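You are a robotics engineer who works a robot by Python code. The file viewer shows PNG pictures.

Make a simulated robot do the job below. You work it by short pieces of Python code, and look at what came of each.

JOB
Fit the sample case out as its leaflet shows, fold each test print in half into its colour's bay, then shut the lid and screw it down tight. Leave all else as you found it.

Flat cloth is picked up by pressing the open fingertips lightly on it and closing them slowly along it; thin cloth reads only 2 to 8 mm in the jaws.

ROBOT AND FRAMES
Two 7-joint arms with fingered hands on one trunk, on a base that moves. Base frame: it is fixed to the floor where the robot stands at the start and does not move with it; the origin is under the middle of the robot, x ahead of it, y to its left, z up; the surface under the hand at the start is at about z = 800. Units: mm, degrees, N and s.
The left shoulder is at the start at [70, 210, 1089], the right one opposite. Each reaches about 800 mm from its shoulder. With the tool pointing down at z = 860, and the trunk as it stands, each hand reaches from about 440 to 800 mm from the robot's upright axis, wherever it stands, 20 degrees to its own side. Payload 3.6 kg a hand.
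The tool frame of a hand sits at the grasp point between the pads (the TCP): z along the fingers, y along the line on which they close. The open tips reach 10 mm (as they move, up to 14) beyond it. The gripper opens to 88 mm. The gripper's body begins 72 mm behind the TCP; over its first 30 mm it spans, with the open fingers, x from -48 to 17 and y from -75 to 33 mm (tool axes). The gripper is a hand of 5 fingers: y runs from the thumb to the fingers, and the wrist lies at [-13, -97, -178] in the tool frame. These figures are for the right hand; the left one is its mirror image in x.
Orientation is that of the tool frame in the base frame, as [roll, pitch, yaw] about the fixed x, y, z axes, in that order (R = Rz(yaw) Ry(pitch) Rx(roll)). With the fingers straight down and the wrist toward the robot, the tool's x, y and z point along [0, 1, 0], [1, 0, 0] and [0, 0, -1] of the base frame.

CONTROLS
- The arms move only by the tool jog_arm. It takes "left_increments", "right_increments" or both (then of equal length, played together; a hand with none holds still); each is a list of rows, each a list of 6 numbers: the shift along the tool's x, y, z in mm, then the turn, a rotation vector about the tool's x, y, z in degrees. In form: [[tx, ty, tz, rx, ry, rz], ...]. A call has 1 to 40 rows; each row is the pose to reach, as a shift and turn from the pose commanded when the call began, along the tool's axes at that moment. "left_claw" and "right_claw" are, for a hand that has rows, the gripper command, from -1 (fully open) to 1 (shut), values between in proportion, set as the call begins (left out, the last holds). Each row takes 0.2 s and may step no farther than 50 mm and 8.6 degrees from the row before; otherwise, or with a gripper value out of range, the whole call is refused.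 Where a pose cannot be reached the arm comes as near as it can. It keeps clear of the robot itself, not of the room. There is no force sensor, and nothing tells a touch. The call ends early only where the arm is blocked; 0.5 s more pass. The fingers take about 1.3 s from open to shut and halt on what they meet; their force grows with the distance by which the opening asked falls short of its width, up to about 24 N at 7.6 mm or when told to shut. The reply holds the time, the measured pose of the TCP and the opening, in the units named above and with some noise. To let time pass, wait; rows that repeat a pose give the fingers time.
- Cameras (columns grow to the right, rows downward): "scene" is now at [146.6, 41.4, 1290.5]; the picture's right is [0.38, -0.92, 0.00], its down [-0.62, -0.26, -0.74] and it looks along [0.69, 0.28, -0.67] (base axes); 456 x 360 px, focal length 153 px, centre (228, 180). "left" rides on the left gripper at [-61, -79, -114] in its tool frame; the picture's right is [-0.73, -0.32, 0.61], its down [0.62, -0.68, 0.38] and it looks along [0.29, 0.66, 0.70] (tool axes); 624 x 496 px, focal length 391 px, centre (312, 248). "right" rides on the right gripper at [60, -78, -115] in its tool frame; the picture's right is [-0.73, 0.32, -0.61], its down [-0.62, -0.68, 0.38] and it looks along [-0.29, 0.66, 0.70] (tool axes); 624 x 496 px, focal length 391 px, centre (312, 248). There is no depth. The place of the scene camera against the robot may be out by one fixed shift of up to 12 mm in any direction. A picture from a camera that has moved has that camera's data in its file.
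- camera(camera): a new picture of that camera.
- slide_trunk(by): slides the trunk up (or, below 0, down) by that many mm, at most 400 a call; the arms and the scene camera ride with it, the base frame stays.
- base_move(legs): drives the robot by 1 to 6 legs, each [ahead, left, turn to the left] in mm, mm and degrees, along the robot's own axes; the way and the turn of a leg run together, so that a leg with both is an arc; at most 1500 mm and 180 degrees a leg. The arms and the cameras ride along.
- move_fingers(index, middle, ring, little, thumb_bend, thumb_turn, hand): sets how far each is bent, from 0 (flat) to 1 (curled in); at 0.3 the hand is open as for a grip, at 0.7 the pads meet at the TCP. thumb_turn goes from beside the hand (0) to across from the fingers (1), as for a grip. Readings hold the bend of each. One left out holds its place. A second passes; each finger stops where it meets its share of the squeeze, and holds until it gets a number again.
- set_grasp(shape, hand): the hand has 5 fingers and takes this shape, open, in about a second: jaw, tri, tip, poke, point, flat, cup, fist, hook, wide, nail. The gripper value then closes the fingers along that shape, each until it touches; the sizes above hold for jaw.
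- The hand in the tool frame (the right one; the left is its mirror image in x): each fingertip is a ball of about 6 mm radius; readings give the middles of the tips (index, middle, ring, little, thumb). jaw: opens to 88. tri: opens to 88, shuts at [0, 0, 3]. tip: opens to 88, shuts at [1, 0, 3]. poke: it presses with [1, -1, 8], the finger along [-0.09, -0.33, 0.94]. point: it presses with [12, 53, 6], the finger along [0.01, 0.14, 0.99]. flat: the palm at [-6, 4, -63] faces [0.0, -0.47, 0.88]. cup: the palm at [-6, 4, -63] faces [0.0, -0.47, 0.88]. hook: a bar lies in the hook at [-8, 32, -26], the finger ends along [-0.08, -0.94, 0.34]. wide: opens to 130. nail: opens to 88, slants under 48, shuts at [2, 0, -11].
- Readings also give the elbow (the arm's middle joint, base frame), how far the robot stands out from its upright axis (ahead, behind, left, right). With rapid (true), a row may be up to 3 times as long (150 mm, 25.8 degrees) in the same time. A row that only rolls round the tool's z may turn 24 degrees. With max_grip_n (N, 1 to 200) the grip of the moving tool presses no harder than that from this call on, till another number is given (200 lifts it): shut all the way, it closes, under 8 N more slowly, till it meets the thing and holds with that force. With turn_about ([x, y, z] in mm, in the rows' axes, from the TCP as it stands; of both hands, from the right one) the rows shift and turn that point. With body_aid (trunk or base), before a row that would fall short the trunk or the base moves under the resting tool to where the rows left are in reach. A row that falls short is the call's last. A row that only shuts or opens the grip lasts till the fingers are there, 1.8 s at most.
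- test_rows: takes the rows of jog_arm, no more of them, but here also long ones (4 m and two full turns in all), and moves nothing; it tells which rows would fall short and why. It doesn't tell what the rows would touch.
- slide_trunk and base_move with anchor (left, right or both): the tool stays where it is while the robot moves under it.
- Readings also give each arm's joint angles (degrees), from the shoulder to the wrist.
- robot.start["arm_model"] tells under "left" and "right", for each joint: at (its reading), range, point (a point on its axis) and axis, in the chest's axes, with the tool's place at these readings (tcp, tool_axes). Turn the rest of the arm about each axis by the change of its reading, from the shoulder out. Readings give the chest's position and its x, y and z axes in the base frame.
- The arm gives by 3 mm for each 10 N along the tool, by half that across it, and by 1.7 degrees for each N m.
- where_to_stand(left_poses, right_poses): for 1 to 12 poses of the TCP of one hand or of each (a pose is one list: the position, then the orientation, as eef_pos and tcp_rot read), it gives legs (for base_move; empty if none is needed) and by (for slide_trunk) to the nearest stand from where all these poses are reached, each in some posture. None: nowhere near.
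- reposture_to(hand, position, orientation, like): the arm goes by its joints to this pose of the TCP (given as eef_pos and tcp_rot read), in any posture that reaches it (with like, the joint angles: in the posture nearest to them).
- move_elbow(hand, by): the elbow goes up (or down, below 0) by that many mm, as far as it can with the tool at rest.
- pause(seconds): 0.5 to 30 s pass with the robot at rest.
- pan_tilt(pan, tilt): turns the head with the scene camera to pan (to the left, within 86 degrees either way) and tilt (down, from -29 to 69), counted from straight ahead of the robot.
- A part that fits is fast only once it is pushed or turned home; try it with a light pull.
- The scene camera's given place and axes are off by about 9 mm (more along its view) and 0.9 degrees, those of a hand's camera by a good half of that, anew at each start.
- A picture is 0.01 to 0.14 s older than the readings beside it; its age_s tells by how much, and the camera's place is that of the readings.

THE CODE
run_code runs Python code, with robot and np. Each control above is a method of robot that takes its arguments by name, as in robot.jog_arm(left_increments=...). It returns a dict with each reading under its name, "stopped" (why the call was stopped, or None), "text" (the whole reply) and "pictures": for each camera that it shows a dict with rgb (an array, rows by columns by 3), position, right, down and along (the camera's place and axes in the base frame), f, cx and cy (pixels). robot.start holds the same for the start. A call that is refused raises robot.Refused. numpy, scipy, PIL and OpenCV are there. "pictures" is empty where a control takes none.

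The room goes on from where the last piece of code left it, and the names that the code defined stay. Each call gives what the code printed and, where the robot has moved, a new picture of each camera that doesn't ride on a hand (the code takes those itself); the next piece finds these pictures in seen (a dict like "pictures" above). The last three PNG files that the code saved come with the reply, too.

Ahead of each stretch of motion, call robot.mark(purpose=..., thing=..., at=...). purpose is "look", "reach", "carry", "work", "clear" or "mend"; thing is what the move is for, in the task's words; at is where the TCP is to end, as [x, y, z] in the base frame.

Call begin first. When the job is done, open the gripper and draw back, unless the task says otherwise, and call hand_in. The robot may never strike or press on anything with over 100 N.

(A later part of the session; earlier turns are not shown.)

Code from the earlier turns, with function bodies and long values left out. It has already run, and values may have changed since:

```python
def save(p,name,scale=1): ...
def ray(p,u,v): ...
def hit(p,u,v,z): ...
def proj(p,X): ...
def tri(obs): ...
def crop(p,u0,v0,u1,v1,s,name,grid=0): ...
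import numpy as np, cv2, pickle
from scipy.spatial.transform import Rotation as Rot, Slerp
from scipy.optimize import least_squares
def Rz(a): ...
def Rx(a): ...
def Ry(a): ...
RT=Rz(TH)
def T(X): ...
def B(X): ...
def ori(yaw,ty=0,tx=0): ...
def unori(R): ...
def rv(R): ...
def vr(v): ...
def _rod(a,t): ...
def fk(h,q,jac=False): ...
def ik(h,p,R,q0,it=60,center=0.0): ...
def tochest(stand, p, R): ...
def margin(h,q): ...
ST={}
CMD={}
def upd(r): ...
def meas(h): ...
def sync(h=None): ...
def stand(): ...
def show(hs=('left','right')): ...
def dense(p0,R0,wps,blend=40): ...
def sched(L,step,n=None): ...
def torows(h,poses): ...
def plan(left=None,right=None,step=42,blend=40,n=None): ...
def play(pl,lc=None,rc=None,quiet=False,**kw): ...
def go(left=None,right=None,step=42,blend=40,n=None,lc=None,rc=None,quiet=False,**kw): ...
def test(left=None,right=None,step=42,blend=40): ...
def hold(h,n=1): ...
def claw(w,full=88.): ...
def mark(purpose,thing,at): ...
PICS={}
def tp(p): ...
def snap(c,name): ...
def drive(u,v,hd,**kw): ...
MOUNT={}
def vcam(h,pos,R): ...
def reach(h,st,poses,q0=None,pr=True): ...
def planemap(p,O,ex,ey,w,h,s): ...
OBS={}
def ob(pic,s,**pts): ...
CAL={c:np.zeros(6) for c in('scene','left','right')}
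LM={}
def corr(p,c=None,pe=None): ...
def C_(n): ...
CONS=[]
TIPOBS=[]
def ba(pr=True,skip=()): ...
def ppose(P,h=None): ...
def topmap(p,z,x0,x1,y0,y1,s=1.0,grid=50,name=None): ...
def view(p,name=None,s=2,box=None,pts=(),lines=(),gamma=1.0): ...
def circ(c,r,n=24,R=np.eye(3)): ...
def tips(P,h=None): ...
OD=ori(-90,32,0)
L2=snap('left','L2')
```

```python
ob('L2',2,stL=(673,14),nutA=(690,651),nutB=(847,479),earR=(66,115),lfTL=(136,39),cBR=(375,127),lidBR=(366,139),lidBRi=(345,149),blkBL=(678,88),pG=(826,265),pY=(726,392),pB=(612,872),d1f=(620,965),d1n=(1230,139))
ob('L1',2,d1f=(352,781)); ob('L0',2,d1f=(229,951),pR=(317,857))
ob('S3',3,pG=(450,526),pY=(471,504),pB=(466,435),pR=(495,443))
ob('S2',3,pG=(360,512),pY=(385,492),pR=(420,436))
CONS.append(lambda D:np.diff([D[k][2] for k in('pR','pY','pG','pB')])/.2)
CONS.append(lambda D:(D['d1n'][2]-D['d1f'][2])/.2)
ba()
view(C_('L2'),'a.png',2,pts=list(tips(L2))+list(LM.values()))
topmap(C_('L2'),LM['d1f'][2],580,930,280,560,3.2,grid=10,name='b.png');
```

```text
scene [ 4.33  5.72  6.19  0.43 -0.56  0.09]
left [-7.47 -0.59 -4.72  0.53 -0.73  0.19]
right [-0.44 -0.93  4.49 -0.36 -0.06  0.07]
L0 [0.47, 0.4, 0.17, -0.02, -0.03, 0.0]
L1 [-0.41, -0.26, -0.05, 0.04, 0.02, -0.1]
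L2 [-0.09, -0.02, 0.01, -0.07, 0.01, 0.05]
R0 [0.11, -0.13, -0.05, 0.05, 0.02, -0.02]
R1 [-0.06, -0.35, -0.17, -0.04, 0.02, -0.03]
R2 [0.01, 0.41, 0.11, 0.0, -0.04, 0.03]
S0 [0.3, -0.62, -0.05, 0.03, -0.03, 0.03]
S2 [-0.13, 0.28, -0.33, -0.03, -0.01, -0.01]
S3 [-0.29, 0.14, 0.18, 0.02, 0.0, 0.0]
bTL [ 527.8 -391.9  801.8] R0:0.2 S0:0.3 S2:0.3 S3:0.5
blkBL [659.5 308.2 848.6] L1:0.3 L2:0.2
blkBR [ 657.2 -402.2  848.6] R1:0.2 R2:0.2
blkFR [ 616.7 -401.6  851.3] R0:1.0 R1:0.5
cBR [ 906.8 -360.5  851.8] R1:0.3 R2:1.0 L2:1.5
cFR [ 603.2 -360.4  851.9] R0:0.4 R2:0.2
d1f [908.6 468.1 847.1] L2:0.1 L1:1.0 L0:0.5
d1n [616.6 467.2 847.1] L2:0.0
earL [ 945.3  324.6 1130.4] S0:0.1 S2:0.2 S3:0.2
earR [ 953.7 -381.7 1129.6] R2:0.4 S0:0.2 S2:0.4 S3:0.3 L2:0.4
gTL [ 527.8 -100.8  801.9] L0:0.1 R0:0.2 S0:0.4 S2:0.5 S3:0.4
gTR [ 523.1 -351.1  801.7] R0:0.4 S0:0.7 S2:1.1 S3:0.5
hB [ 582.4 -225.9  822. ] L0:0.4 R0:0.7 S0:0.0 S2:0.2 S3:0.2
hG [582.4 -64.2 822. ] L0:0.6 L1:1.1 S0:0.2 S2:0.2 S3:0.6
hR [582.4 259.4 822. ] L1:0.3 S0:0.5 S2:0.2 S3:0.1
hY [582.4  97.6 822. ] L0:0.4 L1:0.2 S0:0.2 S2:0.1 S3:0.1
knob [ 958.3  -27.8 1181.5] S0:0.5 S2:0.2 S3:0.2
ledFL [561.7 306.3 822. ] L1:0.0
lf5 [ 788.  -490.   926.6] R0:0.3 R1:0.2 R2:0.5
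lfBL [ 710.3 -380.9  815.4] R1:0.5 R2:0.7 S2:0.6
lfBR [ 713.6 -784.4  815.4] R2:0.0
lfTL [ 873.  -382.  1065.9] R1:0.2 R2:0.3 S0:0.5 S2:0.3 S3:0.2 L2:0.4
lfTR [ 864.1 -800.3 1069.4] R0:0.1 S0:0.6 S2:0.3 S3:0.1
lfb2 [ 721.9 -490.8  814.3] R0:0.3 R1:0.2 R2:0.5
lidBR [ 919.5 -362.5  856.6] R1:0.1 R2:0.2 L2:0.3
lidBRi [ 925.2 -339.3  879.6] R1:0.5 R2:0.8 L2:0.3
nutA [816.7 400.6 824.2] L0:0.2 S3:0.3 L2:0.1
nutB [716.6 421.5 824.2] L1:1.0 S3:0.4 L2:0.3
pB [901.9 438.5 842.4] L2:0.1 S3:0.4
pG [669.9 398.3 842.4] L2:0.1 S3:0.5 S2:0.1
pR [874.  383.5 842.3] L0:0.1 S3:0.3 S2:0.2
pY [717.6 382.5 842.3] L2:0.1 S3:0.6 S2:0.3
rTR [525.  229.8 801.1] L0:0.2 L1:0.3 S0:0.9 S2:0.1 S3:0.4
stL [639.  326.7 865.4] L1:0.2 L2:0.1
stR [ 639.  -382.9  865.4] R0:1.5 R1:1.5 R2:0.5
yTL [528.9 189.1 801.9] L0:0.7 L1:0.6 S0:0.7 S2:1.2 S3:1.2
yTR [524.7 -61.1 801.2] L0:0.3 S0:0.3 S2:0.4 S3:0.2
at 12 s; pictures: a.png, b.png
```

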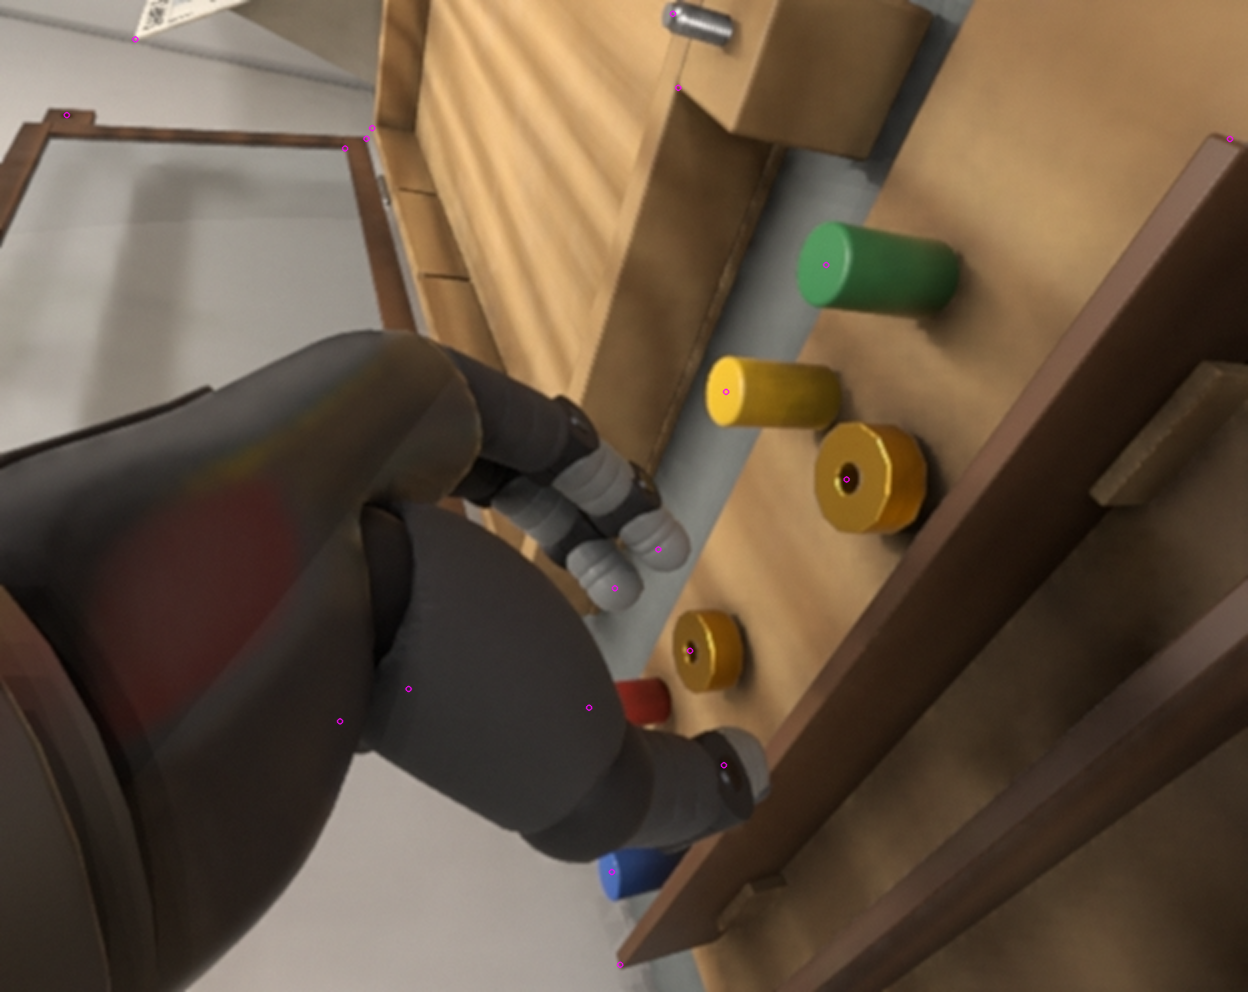

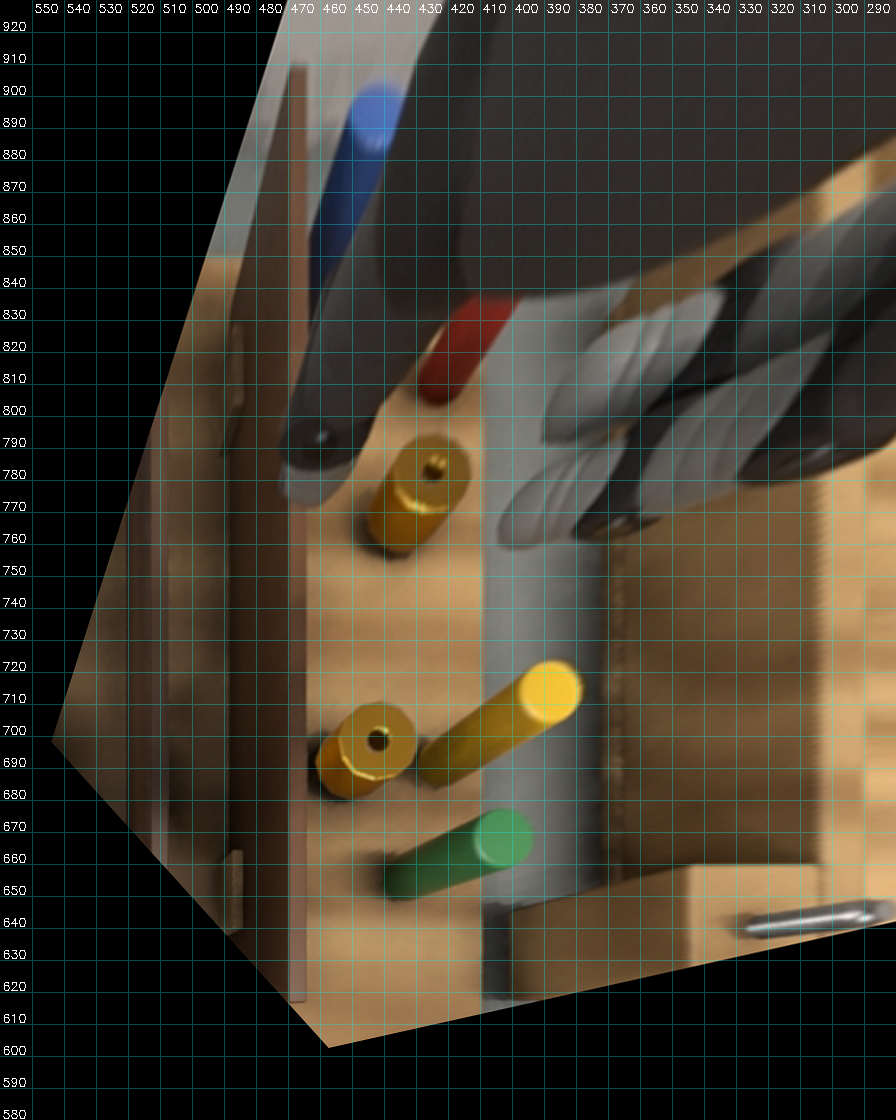

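```python
def tipob(pic,s,sg=1.5,**d):
    for k,(x,y) in d.items():
        i=['index','middle','ring','little','thumb'].index(k)
        TIPOBS.append((pic,np.array(PICS[pic]['st'][PICS[pic]['cam']+'_fingertips'][i]),x/s,y/s,sg))
tipob('L2',2,index=(662,543),middle=(614,583)); tipob('L1',2,index=(617,470),middle=(574,507),ring=(525,538)); tipob('R2',2,index=(668,458),middle=(711,496),ring=(762,525))
ba(pr=False); print(CAL); print({k:LM[k] for k in('d1f','d1n','hR','hB','cBR','cFR','stL')})
c=(LM['d1f']+LM['d1n'])/2
sync('left')
g=np.array([c[0]-1.5,c[1],c[2]-13])
go(left=[(g+[-6,0,32],OD),(g,OD)],lc=claw(22),step=25,blend=15)
print(ST['left_fingertips'])
L3=snap('left','L3')
view(C_('L3'),'a.png',2,pts=list(tips(L3))+list(LM.values()),lines=[[LM['d1n'],LM['d1f']]]);
```

```text
{'scene': array([ 3.96,  6.64,  6.4 ,  0.38, -0.49,  0.17]), 'left': array([-6.31,  0.91, -3.67,  0.65, -0.73,  0.26]), 'right': array([ 0.23,  0.22,  4.81, -0.46, -0.19,  0.11])}
{'d1f': array([910.15, 467.92, 845.18]), 'd1n': array([617.6 , 467.77, 845.18]), 'hR': array([582.89, 259.68, 819.95]), 'hB': array([ 581.86, -226.57,  819.93]), 'cBR': array([ 906.07, -361.36,  849.95]), 'cFR': array([ 602.54, -361.53,  849.95]), 'stL': array([639.72, 326.94, 863.54])}
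left [757.7 467.3 833.1] [-90.   32.1   0. ] w 19.6 dcmd [-4.6 -0.6  0.9] [ 0.  -0.1 -0. ] q [83, 92, -105, 57, 154, -54, -129] elb [ 399.  520. 1080.]
t 13.8 stand [  38.4  138.1  -34.2 1088.7] stopped None
[[-8.6, 17.1, 4.3], [6.7, 15.5, 2.9], [21.0, -5.5, -47.3], [30.7, -6.7, -51.4], [0.4, -17.2, 3.1]]
at 14 s; pictures: scene, a.png
```

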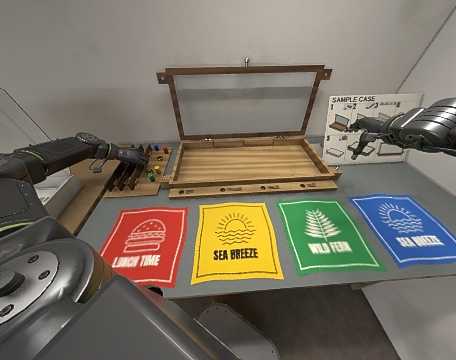

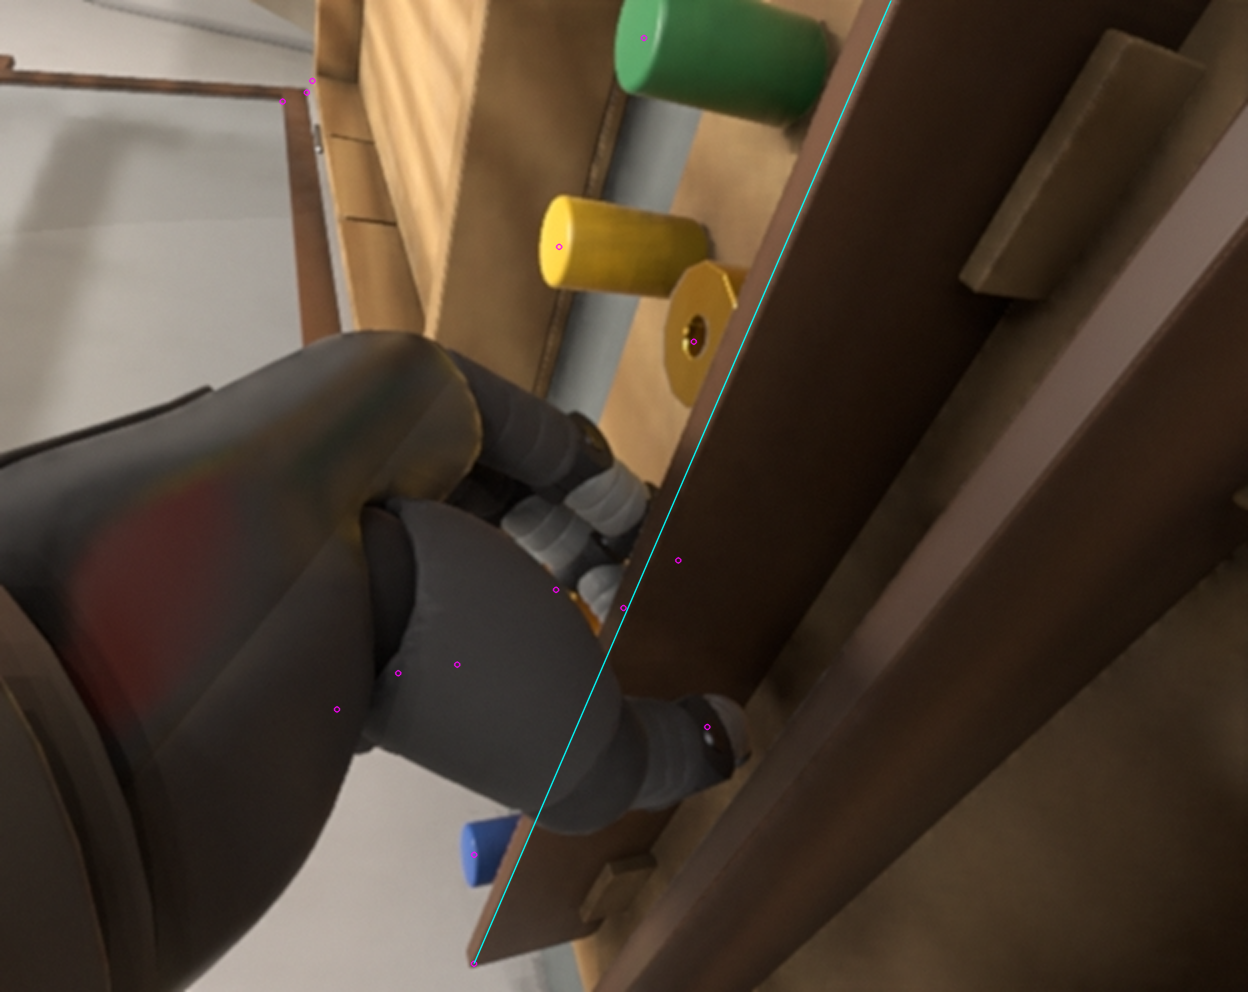

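```python
def nudge(h,p=None,R=None):
    # command that should bring the measured pose to (p,R)
    pm,Rm=meas(h); pc,Rc=CMD[h]
    return (pc if p is None else pc+np.asarray(p)-pm),(Rc if R is None else R@Rm.T@Rc)
CMD['left']=(CMD['left'][0]-[3.4,0.8,-2.2],CMD['left'][1])
p1=CMD['left'][0]+[4,0,0]
play({'left':[(p1,OD)]*3},lc=1)
print(ST['left_fingertips'])
mark("carry","first divider",(760,-192,835))
go(left=[(p1+[0,0,75],OD)],step=20)
print(ST['left_fingertips'])
L4=snap('left','L4')
d=meas('left')[0]-np.array([761.7,467.3,833.1])
view(C_('L4'),'a.png',2,pts=list(tips(L4))+list(LM.values()),lines=[[LM['d1n']+d,LM['d1f']+d]]);
S4=snap('scene','S4'); view(C_('S4'),'b.png',8,box=(70,100,230,210),lines=[[LM['d1n']+d,LM['d1f']+d]]);
```

```text
left [763.4 466.2 834.4] [-90.   32.1   0. ] w 1.7 dcmd [ 0.4 -0.8  0. ] [ 0.  -0.1 -0. ] q [83, 91, -105, 55, 154, -55, -129] elb [ 398.  514. 1077.]
t 14.9 stand [  38.7  138.1  -34.2 1088.7] stopped None
[[-6.8, 6.4, 3.4], [8.1, 6.3, 3.0], [20.5, -6.1, -48.4], [30.0, -6.3, -52.9], [0.5, -7.1, 1.9]]
left [765.  467.2 908.2] [-90.   32.1   0. ] w 0.0 dcmd [ 2.1  0.1 -1.2] [ 0.  -0.1 -0. ] q [88, 94, -93, 58, 136, -63, -116] elb [ 387.  525. 1086.]
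t 16.3 stand [  38.6  138.2  -34.2 1088.7] stopped None
[[-7.4, 5.5, 2.7], [8.2, 4.6, 2.8], [20.4, -5.4, -54.2], [31.0, -5.5, -60.2], [-0.1, -6.8, 1.8]]
at 16 s; pictures: scene, a.png, b.png
```

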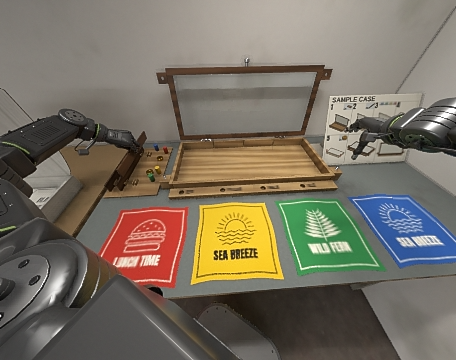

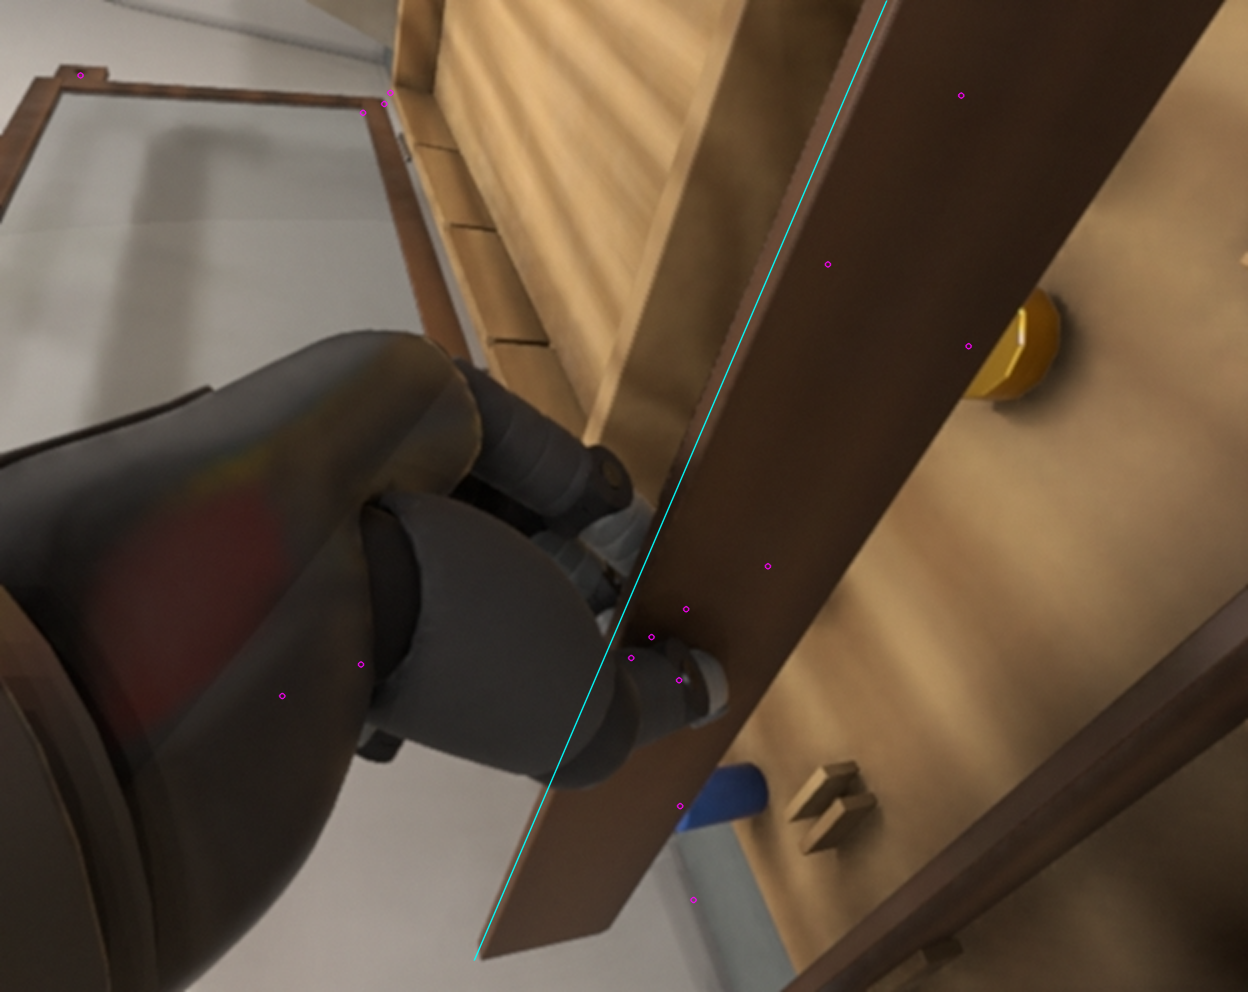

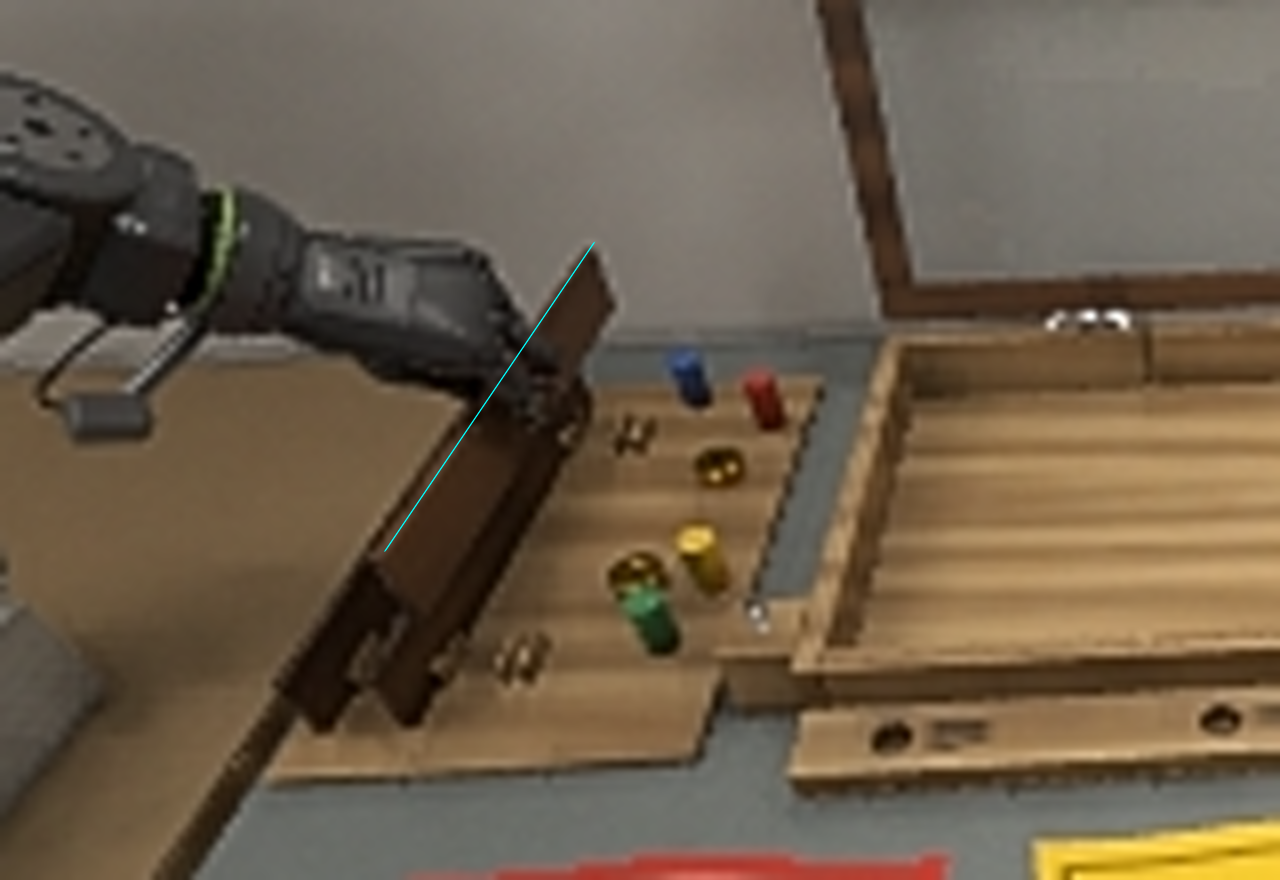

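```python
def vcam(h,pos,R):
    t,Rc=MOUNT[h]; C=R@Rc
    return corr(dict(position=np.asarray(pos)+R@t,right=C[:,0],down=C[:,1],along=C[:,2],f=391.1,cx=312.,cy=248.,cam=h,name='-'))
X=np.array([[612,-192,850],[612,-192,905],[900,-192,850],[612,-30,850],[612,132,850]])
for pos,o in [((560,-315,985),(22,0,-5)),((560,-315,985),(45,0,0)),((550,-315,975),(55,10,0)),((540,-300,975),(60,20,-5)),((520,-290,975),(60,0,0)),((540,-290,965),(70,-20,0)),((560,-300,965),(65,-25,0))]:
    c=vcam('right',pos,ori(*o))
    print(pos,o,np.round(c['position']),np.round(proj(c,X)).tolist())
    reach('right',stand(),[(pos,ori(*o))])
```

```text
(560, -315, 985) (22, 0, -5) [ 459. -293. 1090.] [[124.0, 197.0], [154.0, 150.0], [329.0, 135.0], [-11.0, 5.0], [-148.0, -189.0]]
   [ 560 -315  985] [22.  0. -5.] q [99, 42, -92, 76, -97, 48, -171] e 117.4 29.9 m 1 elb [  75. -365. 1127.]
(560, -315, 985) (45, 0, 0) [ 466. -328. 1097.] [[210.0, 198.0], [244.0, 160.0], [418.0, 206.0], [170.0, 35.0], [138.0, -94.0]]
   [ 560 -315  985] [45.  0.  0.] q [124, 46, -122, 87, -98, 35, -171] e 177.9 53.2 m 1 elb [  27. -356. 1206.]
(550, -315, 975) (55, 10, 0) [ 476. -356. 1096.] [[273.0, 226.0], [303.0, 186.0], [491.0, 245.0], [247.0, 89.0], [229.0, -7.0]]
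   [ 550 -315  975] [55. 10.  0.] q [112, 33, -117, 90, -95, 31, -171] e 42.2 48.4 m 1 elb [ 104. -340. 1180.]
(540, -300, 975) (60, 20, -5) [ 482. -365. 1094.] [[310.0, 276.0], [335.0, 233.0], [544.0, 281.0], [278.0, 151.0], [257.0, 73.0]]
   [ 540 -300  975] [60. 20. -5.] q [96, 49, -91, 84, -83, 53, -171] e 124.5 66.5 m 1 elb [  40. -376. 1110.]
(520, -290, 975) (60, 0, 0) [ 432. -327. 1087.] [[297.0, 251.0], [341.0, 223.0], [483.0, 294.0], [286.0, 105.0], [279.0, 1.0]]
   [ 520 -290  975] [60.  0.  0.] q [129, 23, -146, 100, -100, 0, -171] e 52.7 37.2 m 1 elb [ 114. -298. 1250.]
(540, -290, 965) (70, -20, 0) [ 427. -330. 1051.] [[259.0, 231.0], [317.0, 217.0], [405.0, 334.0], [293.0, 83.0], [316.0, -18.0]]
   [ 540 -290  965] [ 70. -20.   0.] q [113, 14, -146, 53, -163, -57, -120] e 6.1 10.1 m 1 elb [ 180. -284. 1187.]
(560, -300, 965) (65, -25, 0) [ 437. -327. 1043.] [[228.0, 184.0], [292.0, 170.0], [377.0, 293.0], [265.0, 22.0], [292.0, -94.0]]
   [ 560 -300  965] [ 65. -25.   0.] q [114, 14, -146, 55, -163, -48, -120] e 4.3 8.1 m 1 elb [ 179. -283. 1191.]
at 16 s; pictures: none, as the robot has not moved
```

```python
qR=np.array([90,40,-80,80,80,-50,20.])
for pos,o in [((540,-300,975),(45,0,0)),((540,-300,975),(50,-15,0)),((540,-290,965),(70,-20,0)),((560,-300,965),(65,-25,0)),((545,-300,960),(55,-25,0)),((530,-280,950),(55,-20,0))]:
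    c=vcam('right',pos,ori(*o))
    print(pos,o,np.round(c['position']),np.round(proj(c,X)).tolist())
    reach('right',stand(),[(pos,ori(*o))],q0=qR)
```

```text
(540, -300, 975) (45, 0, 0) [ 446. -313. 1087.] [[243.0, 210.0], [281.0, 174.0], [437.0, 214.0], [199.0, 46.0], [165.0, -83.0]]
   [ 540 -300  975] [45.  0.  0.] q [94, 12, -81, 31, 116, -79, -61] e 0.0 0.0 m 2 elb [ 209. -275. 1114.]
(540, -300, 975) (50, -15, 0) [ 426. -304. 1069.] [[228.0, 186.0], [280.0, 162.0], [400.0, 232.0], [216.0, 5.0], [207.0, -144.0]]
   [ 540 -300  975] [ 50. -15.   0.] q [92, 23, -80, 57, 107, -66, -59] e 0.0 0.0 m 15 elb [ 165. -318. 1103.]
(540, -290, 965) (70, -20, 0) [ 427. -330. 1051.] [[259.0, 231.0], [317.0, 217.0], [405.0, 334.0], [293.0, 83.0], [316.0, -18.0]]
   [ 540 -290  965] [ 70. -20.   0.] q [90, 20, -79, 50, 115, -73, -85] e 0.0 0.0 m 8 elb [ 176. -309. 1096.]
(560, -300, 965) (65, -25, 0) [ 437. -327. 1043.] [[228.0, 184.0], [292.0, 170.0], [377.0, 293.0], [265.0, 22.0], [292.0, -94.0]]
   [ 560 -300  965] [ 65. -25.   0.] q [88, 20, -75, 51, 108, -67, -82] e 0.0 0.0 m 14 elb [ 177. -309. 1086.]
(545, -300, 960) (55, -25, 0) [ 420. -305. 1038.] [[232.0, 168.0], [296.0, 152.0], [381.0, 247.0], [247.0, -21.0], [260.0, -173.0]]
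   [ 545 -300  960] [ 55. -25.  -0.] q [87, 27, -77, 65, 100, -60, -64] e 0.0 0.0 m 21 elb [ 149. -331. 1081.]
(530, -280, 950) (55, -20, 0) [ 411. -289. 1036.] [[262.0, 208.0], [325.0, 191.0], [410.0, 267.0], [266.0, 23.0], [270.0, -123.0]]
   [ 530 -280  950] [ 55. -20.   0.] q [87, 28, -79, 69, 102, -61, -59] e 0.0 0.0 m 20 elb [ 144. -333. 1081.]
at 16 s; pictures: none, as the robot has not moved
```

```python
pR_,RR_=np.array([545,-300,965.]),ori(60,-20,0)
q1,e,er,_=ik('right',*tochest(stand(),pR_,RR_),qR,center=.1); q0=np.array(ST['right_joint angles']); print(q1,e)
st=stand()
for t in np.linspace(0,1,11):
    p,R,pts=fk('right',q0+(q1-q0)*t); print(np.round(Rz(st[2])@p+[st[0],st[1],st[3]]),unori(Rz(st[2])@R))
```

```text
[ 89.37  22.44 -77.78  54.44 108.92 -67.29 -72.86] 3.952901005766752e-05
[ 563. -304. 1028.] [-12.2   0.2 -22.2]
[ 582. -244. 1052.] [-13.7  31.6 -20. ]
[ 601. -213. 1106.] [-22.   63.2 -13.7]
[ 618. -222. 1167.] [-142.6   80.8  103. ]
[ 629. -270. 1211.] [178.5  50.9 135.6]
[ 633. -338. 1218.] [170.   19.6 134. ]
[ 628. -401. 1183.] [160.7 -10.3 125.6]
[ 616. -434. 1116.] [143.5 -35.9 106.6]
[ 597. -424. 1041.] [109.1 -49.1  68.3]
[ 573. -373.  983.] [ 73.9 -40.6  26. ]
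[ 545. -300.  965.] [ 60. -20.  -0.]
at 16 s; pictures: none, as the robot has not moved
```

```python
def rpy(R): return Rot.from_matrix(RT@R).as_euler('xyz',degrees=True).tolist()
def repost(h,p,R,like=None):
    kw={} if like is None else dict(like=[float(x) for x in like])
    r=upd(robot.reposture_to(hand=h,position=B(p).tolist(),orientation=rpy(R),**kw)); CMD[h]=(np.array(p,float),R); show([h]); return r
mark("look","front slot of the case",pR_)
repost('right',pR_,RR_,q1)
mark("carry","first divider",(754,-192,835))
go(left=[((753,400,910),OD),((753,-150,905),OD),((753,-193,886),OD)])
print(ST['left_fingertips'])
L5=snap('left','L5'); R3=snap('right','R3')
view(C_('L5'),'a.png',2,pts=list(tips(L5))+list(LM.values()));
view(C_('R3'),'b.png',2,pts=list(tips(R3))+list(LM.values()));
```

```text
right [ 545.3 -299.2  964. ] [ 60.2 -20.    0.2] w 87.6 dcmd [ 0.3  0.8 -1. ] [-0.2  0.1  0.1] q [89, 23, -76, 56, 107, -68, -72] elb [ 163. -319. 1090.]
t 20.3 stand [  38.8  138.1  -34.2 1088.9] stopped None
left [ 753.6 -193.1  885.2] [-90.2  31.9   0.2] w 0.0 dcmd [ 0.6 -0.1 -0.8] [ 0.2  0.1 -0.1] q [86, 13, -92, 36, 88, -38, -42] elb [ 487.  134. 1067.]
t 25.0 stand [  39.4  135.2  -34.2 1089. ] stopped None
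[[-8.1, 5.5, 3.7], [7.6, 4.0, 1.7], [21.4, -4.0, -55.2], [31.6, -5.0, -59.5], [-1.6, -8.0, 2.1]]
at 25 s; pictures: scene, a.png, b.png
```

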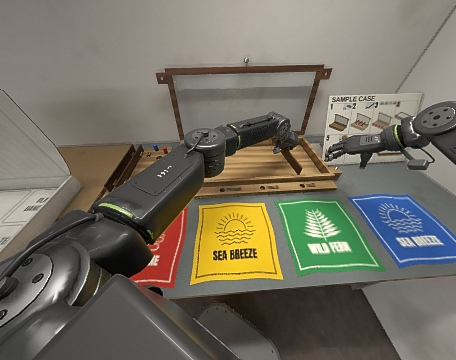

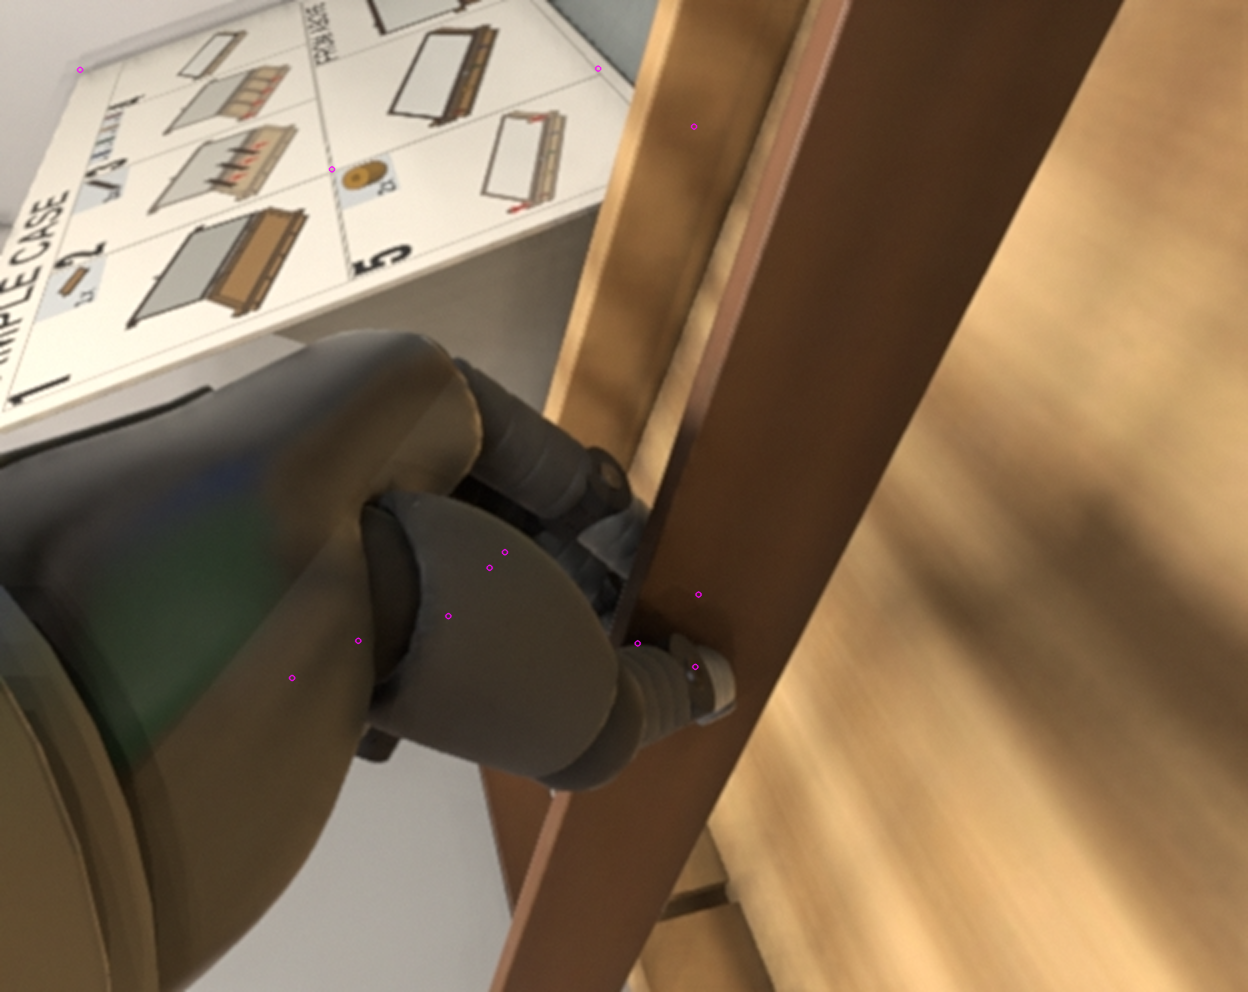

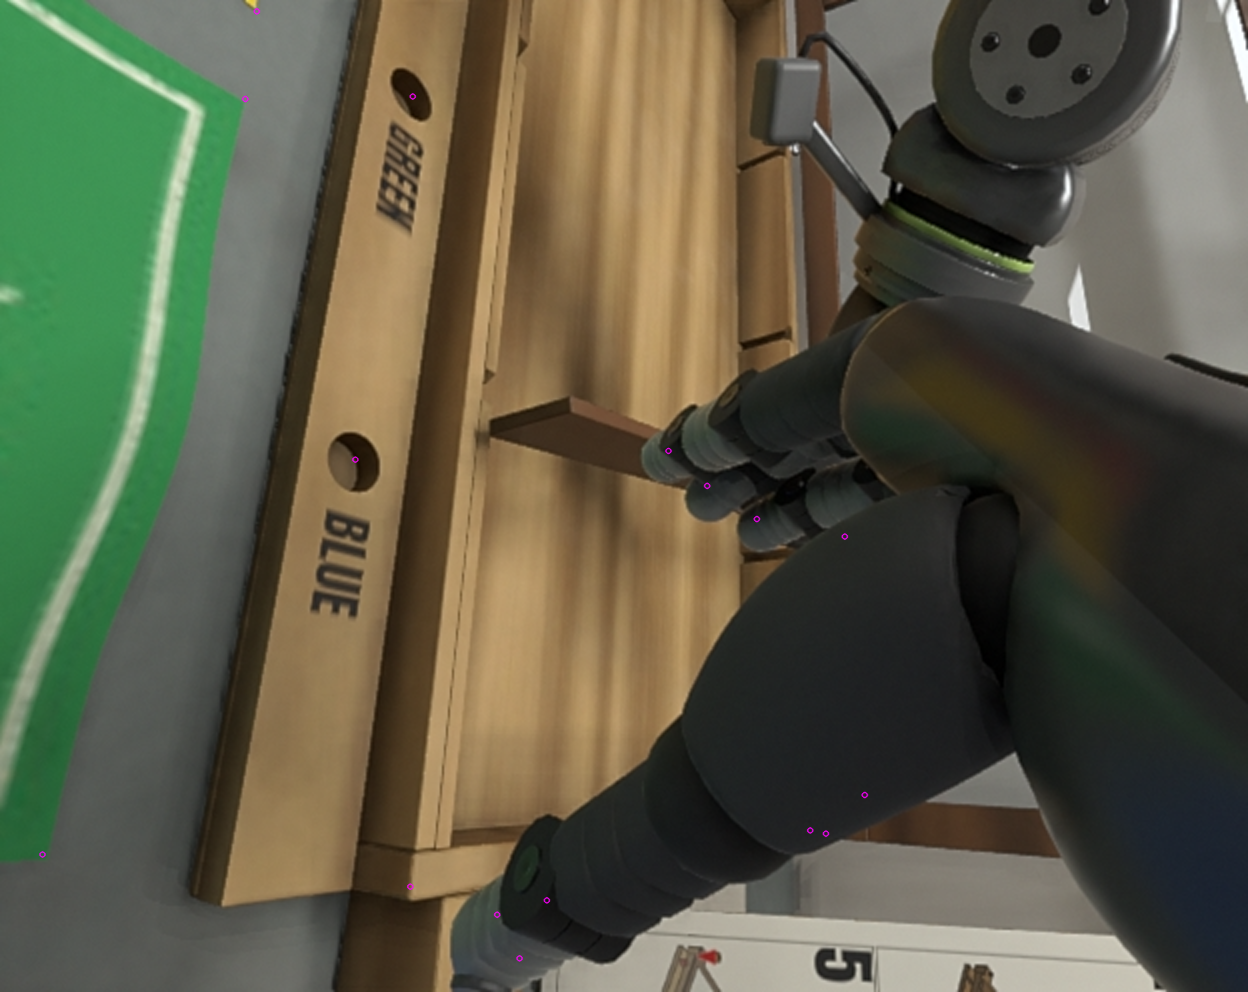

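```python
ob('R3',2,hG=(411,94),hB=(353,462),gTL=(244,99),gTR=(49,859),cFR=(409,900),yTR=(256,9))
ob('L5',2,lf5=(333,174),lfb2=(602,75),lfTR=(80,74))
ob('L3',2,pY=(556,242),nutB=(693,335),d1f=(470,966),cBR=(313,78),lidBR=(306,89),lidBRi=(283,99),pB=(470,853))
ob('L4',2,earR=(81,72),cBR=(392,89),lidBR=(386,100),lidBRi=(364,109))
ba()
view(C_('R3'),'a.png',6,box=(200,150,360,290),gamma=.7); view(C_('L5'),'b.png',6,box=(230,380,420,496),gamma=.7)
view(C_('L3'),'c.png',6,box=(200,400,360,496),gamma=.7);
```

```text
scene [ 5.63  5.89  6.55  0.32 -0.63  0.07]
left [-6.35  0.03 -3.58  0.42 -0.66  0.16]
right [ 0.54 -0.17  6.67 -0.5  -0.25 -0.01]
L0 [0.38, 0.23, 0.67, -0.04, -0.08, -0.03]
L1 [-0.34, -0.31, 0.28, 0.04, -0.02, -0.14]
L2 [-0.95, 0.01, -0.03, -0.04, 0.02, 0.01]
L3 [0.4, -0.17, -0.87, -0.01, 0.07, 0.04]
L4 [0.21, 0.05, 0.04, -0.01, -0.02, 0.11]
L5 [-0.07, -0.3, 0.07, 0.01, -0.0, -0.06]
R0 [0.3, 0.18, 0.2, 0.01, -0.04, 0.06]
R1 [-0.07, -0.38, -0.2, -0.06, 0.06, -0.04]
R2 [0.05, 0.29, 0.03, 0.01, -0.01, 0.07]
R3 [-0.05, 0.43, -0.24, 0.04, 0.02, -0.06]
S0 [0.42, -0.68, -0.11, 0.02, -0.03, 0.03]
S2 [-0.2, 0.25, -0.29, -0.02, -0.01, -0.02]
S3 [-0.34, 0.17, 0.2, 0.03, 0.0, 0.02]
bTL [ 527.9 -392.8  800. ] R0:0.3 S0:0.3 S2:0.3 S3:0.6
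blkBL [659.7 308.3 846.4] L1:0.4 L2:0.3
blkBR [ 657.6 -404.1  846.4] R1:0.3 R2:0.3
blkFR [ 617.9 -403.7  848.1] R0:1.1 R1:0.5
cBR [ 908.4 -362.3  847.6] R1:0.3 R2:1.3 L2:1.2 L3:0.2 L4:0.2
cFR [ 605.  -364.1  847.6] R0:0.7 R2:0.7 R3:0.5
d1f [909.2 468.8 845.1] L2:0.4 L1:1.4 L0:0.3 L3:0.6
d1n [616.6 467.3 845.1] L2:0.0
earL [ 946.3  324.9 1128.6] S0:0.1 S2:0.2 S3:0.2
earR [ 955.8 -383.3 1126.6] R2:0.5 S0:0.2 S2:0.5 S3:0.4 L2:0.5 L4:0.1
gTL [ 527.6 -101.7  800. ] L0:0.4 R0:0.1 S0:0.4 S2:0.5 S3:0.4 R3:0.1
gTR [ 524.5 -352.   800. ] R0:0.8 S0:0.6 S2:1.4 S3:0.8 R3:0.6
hB [ 582.1 -226.9  819.8] L0:0.6 R0:0.2 S0:0.1 S2:0.3 S3:0.3 R3:0.6
hG [582.1 -64.7 819.8] L0:0.5 L1:1.3 S0:0.3 S2:0.2 S3:0.6 R3:0.7
hR [582.3 259.5 819.8] L1:0.2 S0:0.4 S2:0.2 S3:0.1
hY [582.2  97.4 819.8] L0:0.3 L1:0.1 S0:0.2 S2:0.2 S3:0.2
knob [ 959.8  -28.3 1179.4] S0:0.5 S2:0.2 S3:0.2
ledFL [561.5 306.4 819.8] L1:0.0
lf5 [ 790.1 -492.4  923.5] R0:0.2 R1:0.1 R2:0.5 L5:0.3
lfBL [ 711.1 -382.8  812.5] R1:0.5 R2:0.8 S2:0.6
lfBR [ 714.6 -786.4  812.5] R2:0.0
lfTL [ 874.9 -383.8 1063. ] R1:0.2 R2:0.3 S0:0.6 S2:0.4 S3:0.2 L2:0.5
lfTR [ 869.4 -805.9 1065.9] R0:0.3 S0:0.5 S2:0.4 S3:0.1 L5:0.4
lfb2 [ 724.6 -494.2  809. ] R0:0.7 R1:0.4 R2:0.3 L5:0.7
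lidBR [ 920.6 -364.1  853. ] R1:0.1 R2:0.2 L2:0.4 L3:0.3 L4:0.3
lidBRi [ 926.8 -340.9  875.9] R1:0.5 R2:0.7 L2:0.3 L3:0.3 L4:0.2
nutA [816.8 401.1 822.2] L0:0.3 S3:0.3 L2:0.1
nutB [716.4 421.8 822.3] L1:1.0 S3:0.3 L2:0.2 L3:0.4
pB [901.3 439.1 840.7] L2:0.3 S3:0.4 L3:0.3
pG [669.8 398.8 840.7] L2:0.1 S3:0.5 S2:0.1
pR [873.6 383.6 840.7] L0:0.1 S3:0.2 S2:0.3
pY [717.6 383.1 840.7] L2:0.1 S3:0.7 S2:0.4 L3:0.2
rTR [524.6 229.8 799.3] L0:0.2 L1:0.3 S0:0.9 S2:0.1 S3:0.4
stL [639.2 326.8 863.3] L1:0.3 L2:0.2
stR [ 639.6 -384.7  863.3] R0:1.7 R1:1.3 R2:0.6
yTL [528.5 189.  800.1] L0:0.7 L1:0.6 S0:0.7 S2:1.2 S3:1.2
yTR [524.5 -61.6 799.5] L0:0.3 S0:0.3 S2:0.4 S3:0.3 R3:0.2
at 25 s; pictures: a.png, b.png, c.png
```

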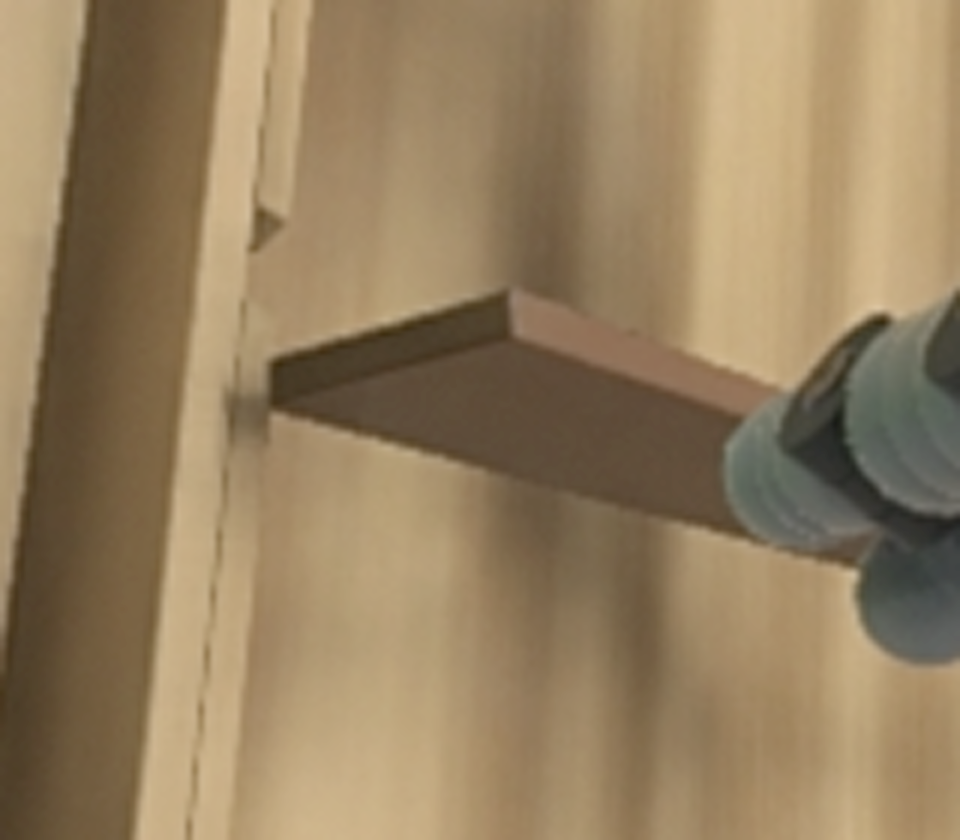

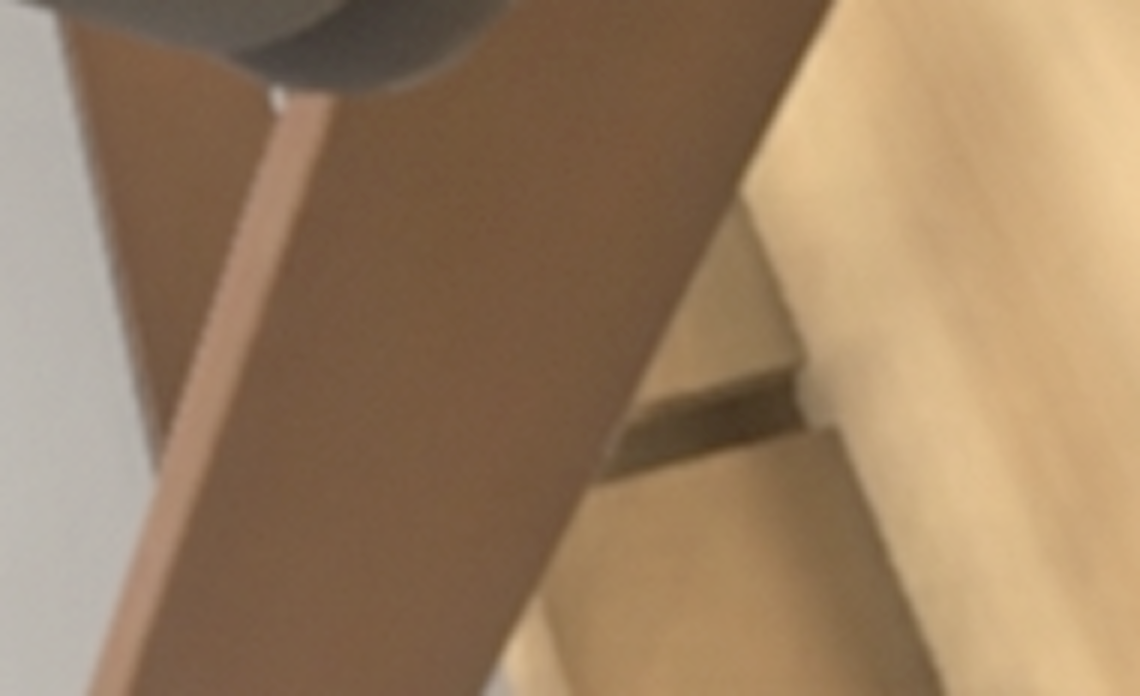

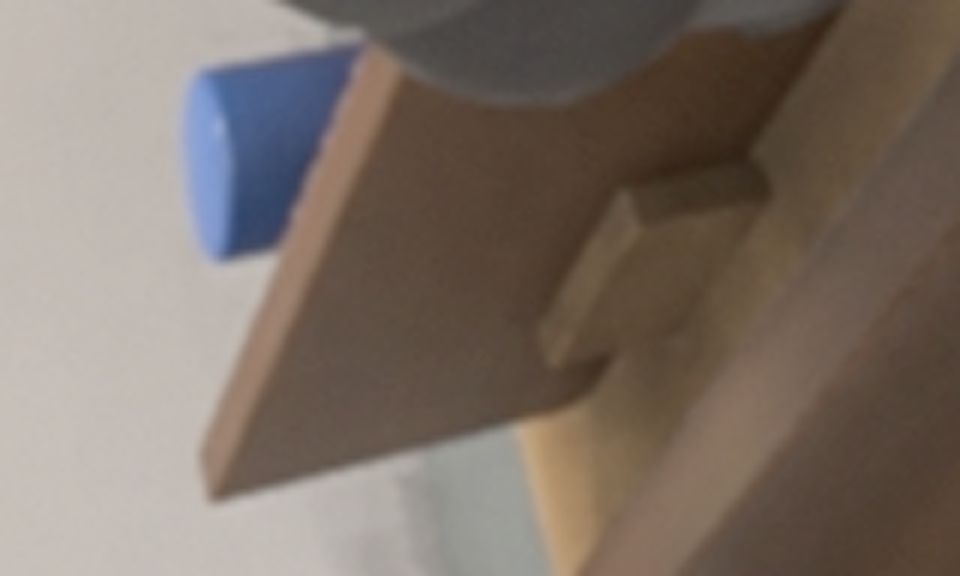

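```python
def hitp(p,u,v,ax,val):
    d=ray(p,u,v); o=p['position']; return o+d*(val-o[ax])/d[ax]
print('d far top/bot',hitp(C_('L3'),235.5,483.7,0,909),hitp(C_('L3'),297.2,467.3,0,909))
print('front slot flare',hit(C_('R3'),243.2,184.5,847.6),hit(C_('R3'),248.5,186.2,847.6),hit(C_('R3'),240.8,199.7,847.6))
print('rear slot bottom',hit(C_('L5'),369.5,451.3,808),hit(C_('L5'),364.5,440,808))
print('rear slot R2',hit(C_('R2'),194/2,256/2,847.6),hit(C_('R2'),215/2,268/2,847.6),hit(C_('R2'),163/2,313/2,808),hit(C_('R2'),176/2,321/2,808),hit(C_('R2'),411/2,465/2,808),hit(C_('R2'),447/2,427/2,847.6))
DL,DH,DT=291.5,39,5.5
def dcorner(c,R,s): return c+R@(np.array(s)*[DL/2,DT/2,DH/2])
def fitdiv(pts,edges,c0,prior=None):
    # pts: (cam,signs,(u,v)); edges: (cam,(sy,sz),(u,v))
    def res(x):
        c,R=x[:3],vr(x[3:]); o=[]
        for p,s,uv in pts: o+=list(proj(p,dcorner(c,R,s))-uv)
        for p,s,uv in edges:
            a=dcorner(c,R,(-1,*s))-p['position']; b=dcorner(c,R,(1,*s))-p['position']; n=np.cross(a,b); n/=np.linalg.norm(n)
            o.append(n@ray(p,*uv)*p['f'])
        o+=list((x[:3]-c0)/(prior or [10,10,10]))+list(x[3:]/20)
        return np.array(o)
    s=least_squares(res,np.r_[c0,0,0,0],loss='soft_l1'); print('fit c',s.x[:3],'rot',s.x[3:],'res',np.round(s.fun[:-6],1))
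    c,R=s.x[:3],vr(s.x[3:]); print(' near bottom',dcorner(c,R,(-1,0,-1)),'far bottom',dcorner(c,R,(1,0,-1)))
    return c,R
def divlines(c,R):
    out=[]
    for sy in(-1,1): out.append([dcorner(c,R,s) for s in[(-1,sy,-1),(1,sy,-1),(1,sy,1),(-1,sy,1),(-1,sy,-1)]])
    return out
r3,l5=C_('R3'),C_('L5')
c,R=fitdiv([(r3,(-1,1,1),(285,198.3)),(r3,(-1,-1,1),(285.5,205.8)),(r3,(-1,1,-1),(245,210)),(r3,(-1,-1,-1),(245.2,217.8))],
 [(r3,(1,1),(330.5,215.3)),(r3,(-1,1),(324.2,220)),(r3,(-1,-1),(342.5,244.5)),(l5,(1,1),(285.5,396.2)),(l5,(1,1),(251.7,496)),(l5,(1,1),(425,0)),(l5,(-1,1),(277.3,398.3)),(l5,(-1,1),(244.7,496)),(l5,(-1,1),(411,0)),(l5,(1,-1),(369.2,380)),(l5,(1,-1),(313.3,490)),(l5,(1,-1),(562,0))],np.array([755,-193,878.]))
view(r3,'a.png',2,lines=divlines(c,R)); view(l5,'b.png',2,lines=divlines(c,R));
```

```text
d far top/bot [909.   469.61 845.09] [909.   469.65 804.76]
front slot flare [ 613.51 -184.21  847.6 ] [ 619.09 -183.18  847.6 ] [ 612.73 -197.13  847.6 ]
rear slot bottom [ 898.52 -185.54  808.  ] [ 898.99 -193.48  808.  ]
rear slot R2 [ 902.19 -184.42  847.6 ] [ 903.74 -195.57  847.6 ] [ 898.16 -186.47  808.  ] [ 898.07 -193.8   808.  ] [ 896.86 -348.7   808.  ] [ 896.23 -349.21  847.6 ]
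fit c [ 754.58 -190.75  877.89] rot [ 1.68 -1.14  7.99] res [ 0.9  0.6  0.4  1.1 -0.5 -0.6 -0.8 -1.   0.2  0.1  0.9  0.3 -0.7  0.2  0.4  0.2  0.7 -0.6 -0.1 -1.5]
 near bottom [ 610.62 -210.36  855.21] far bottom [ 899.23 -169.95  861.59]
at 25 s; pictures: a.png, b.png
```

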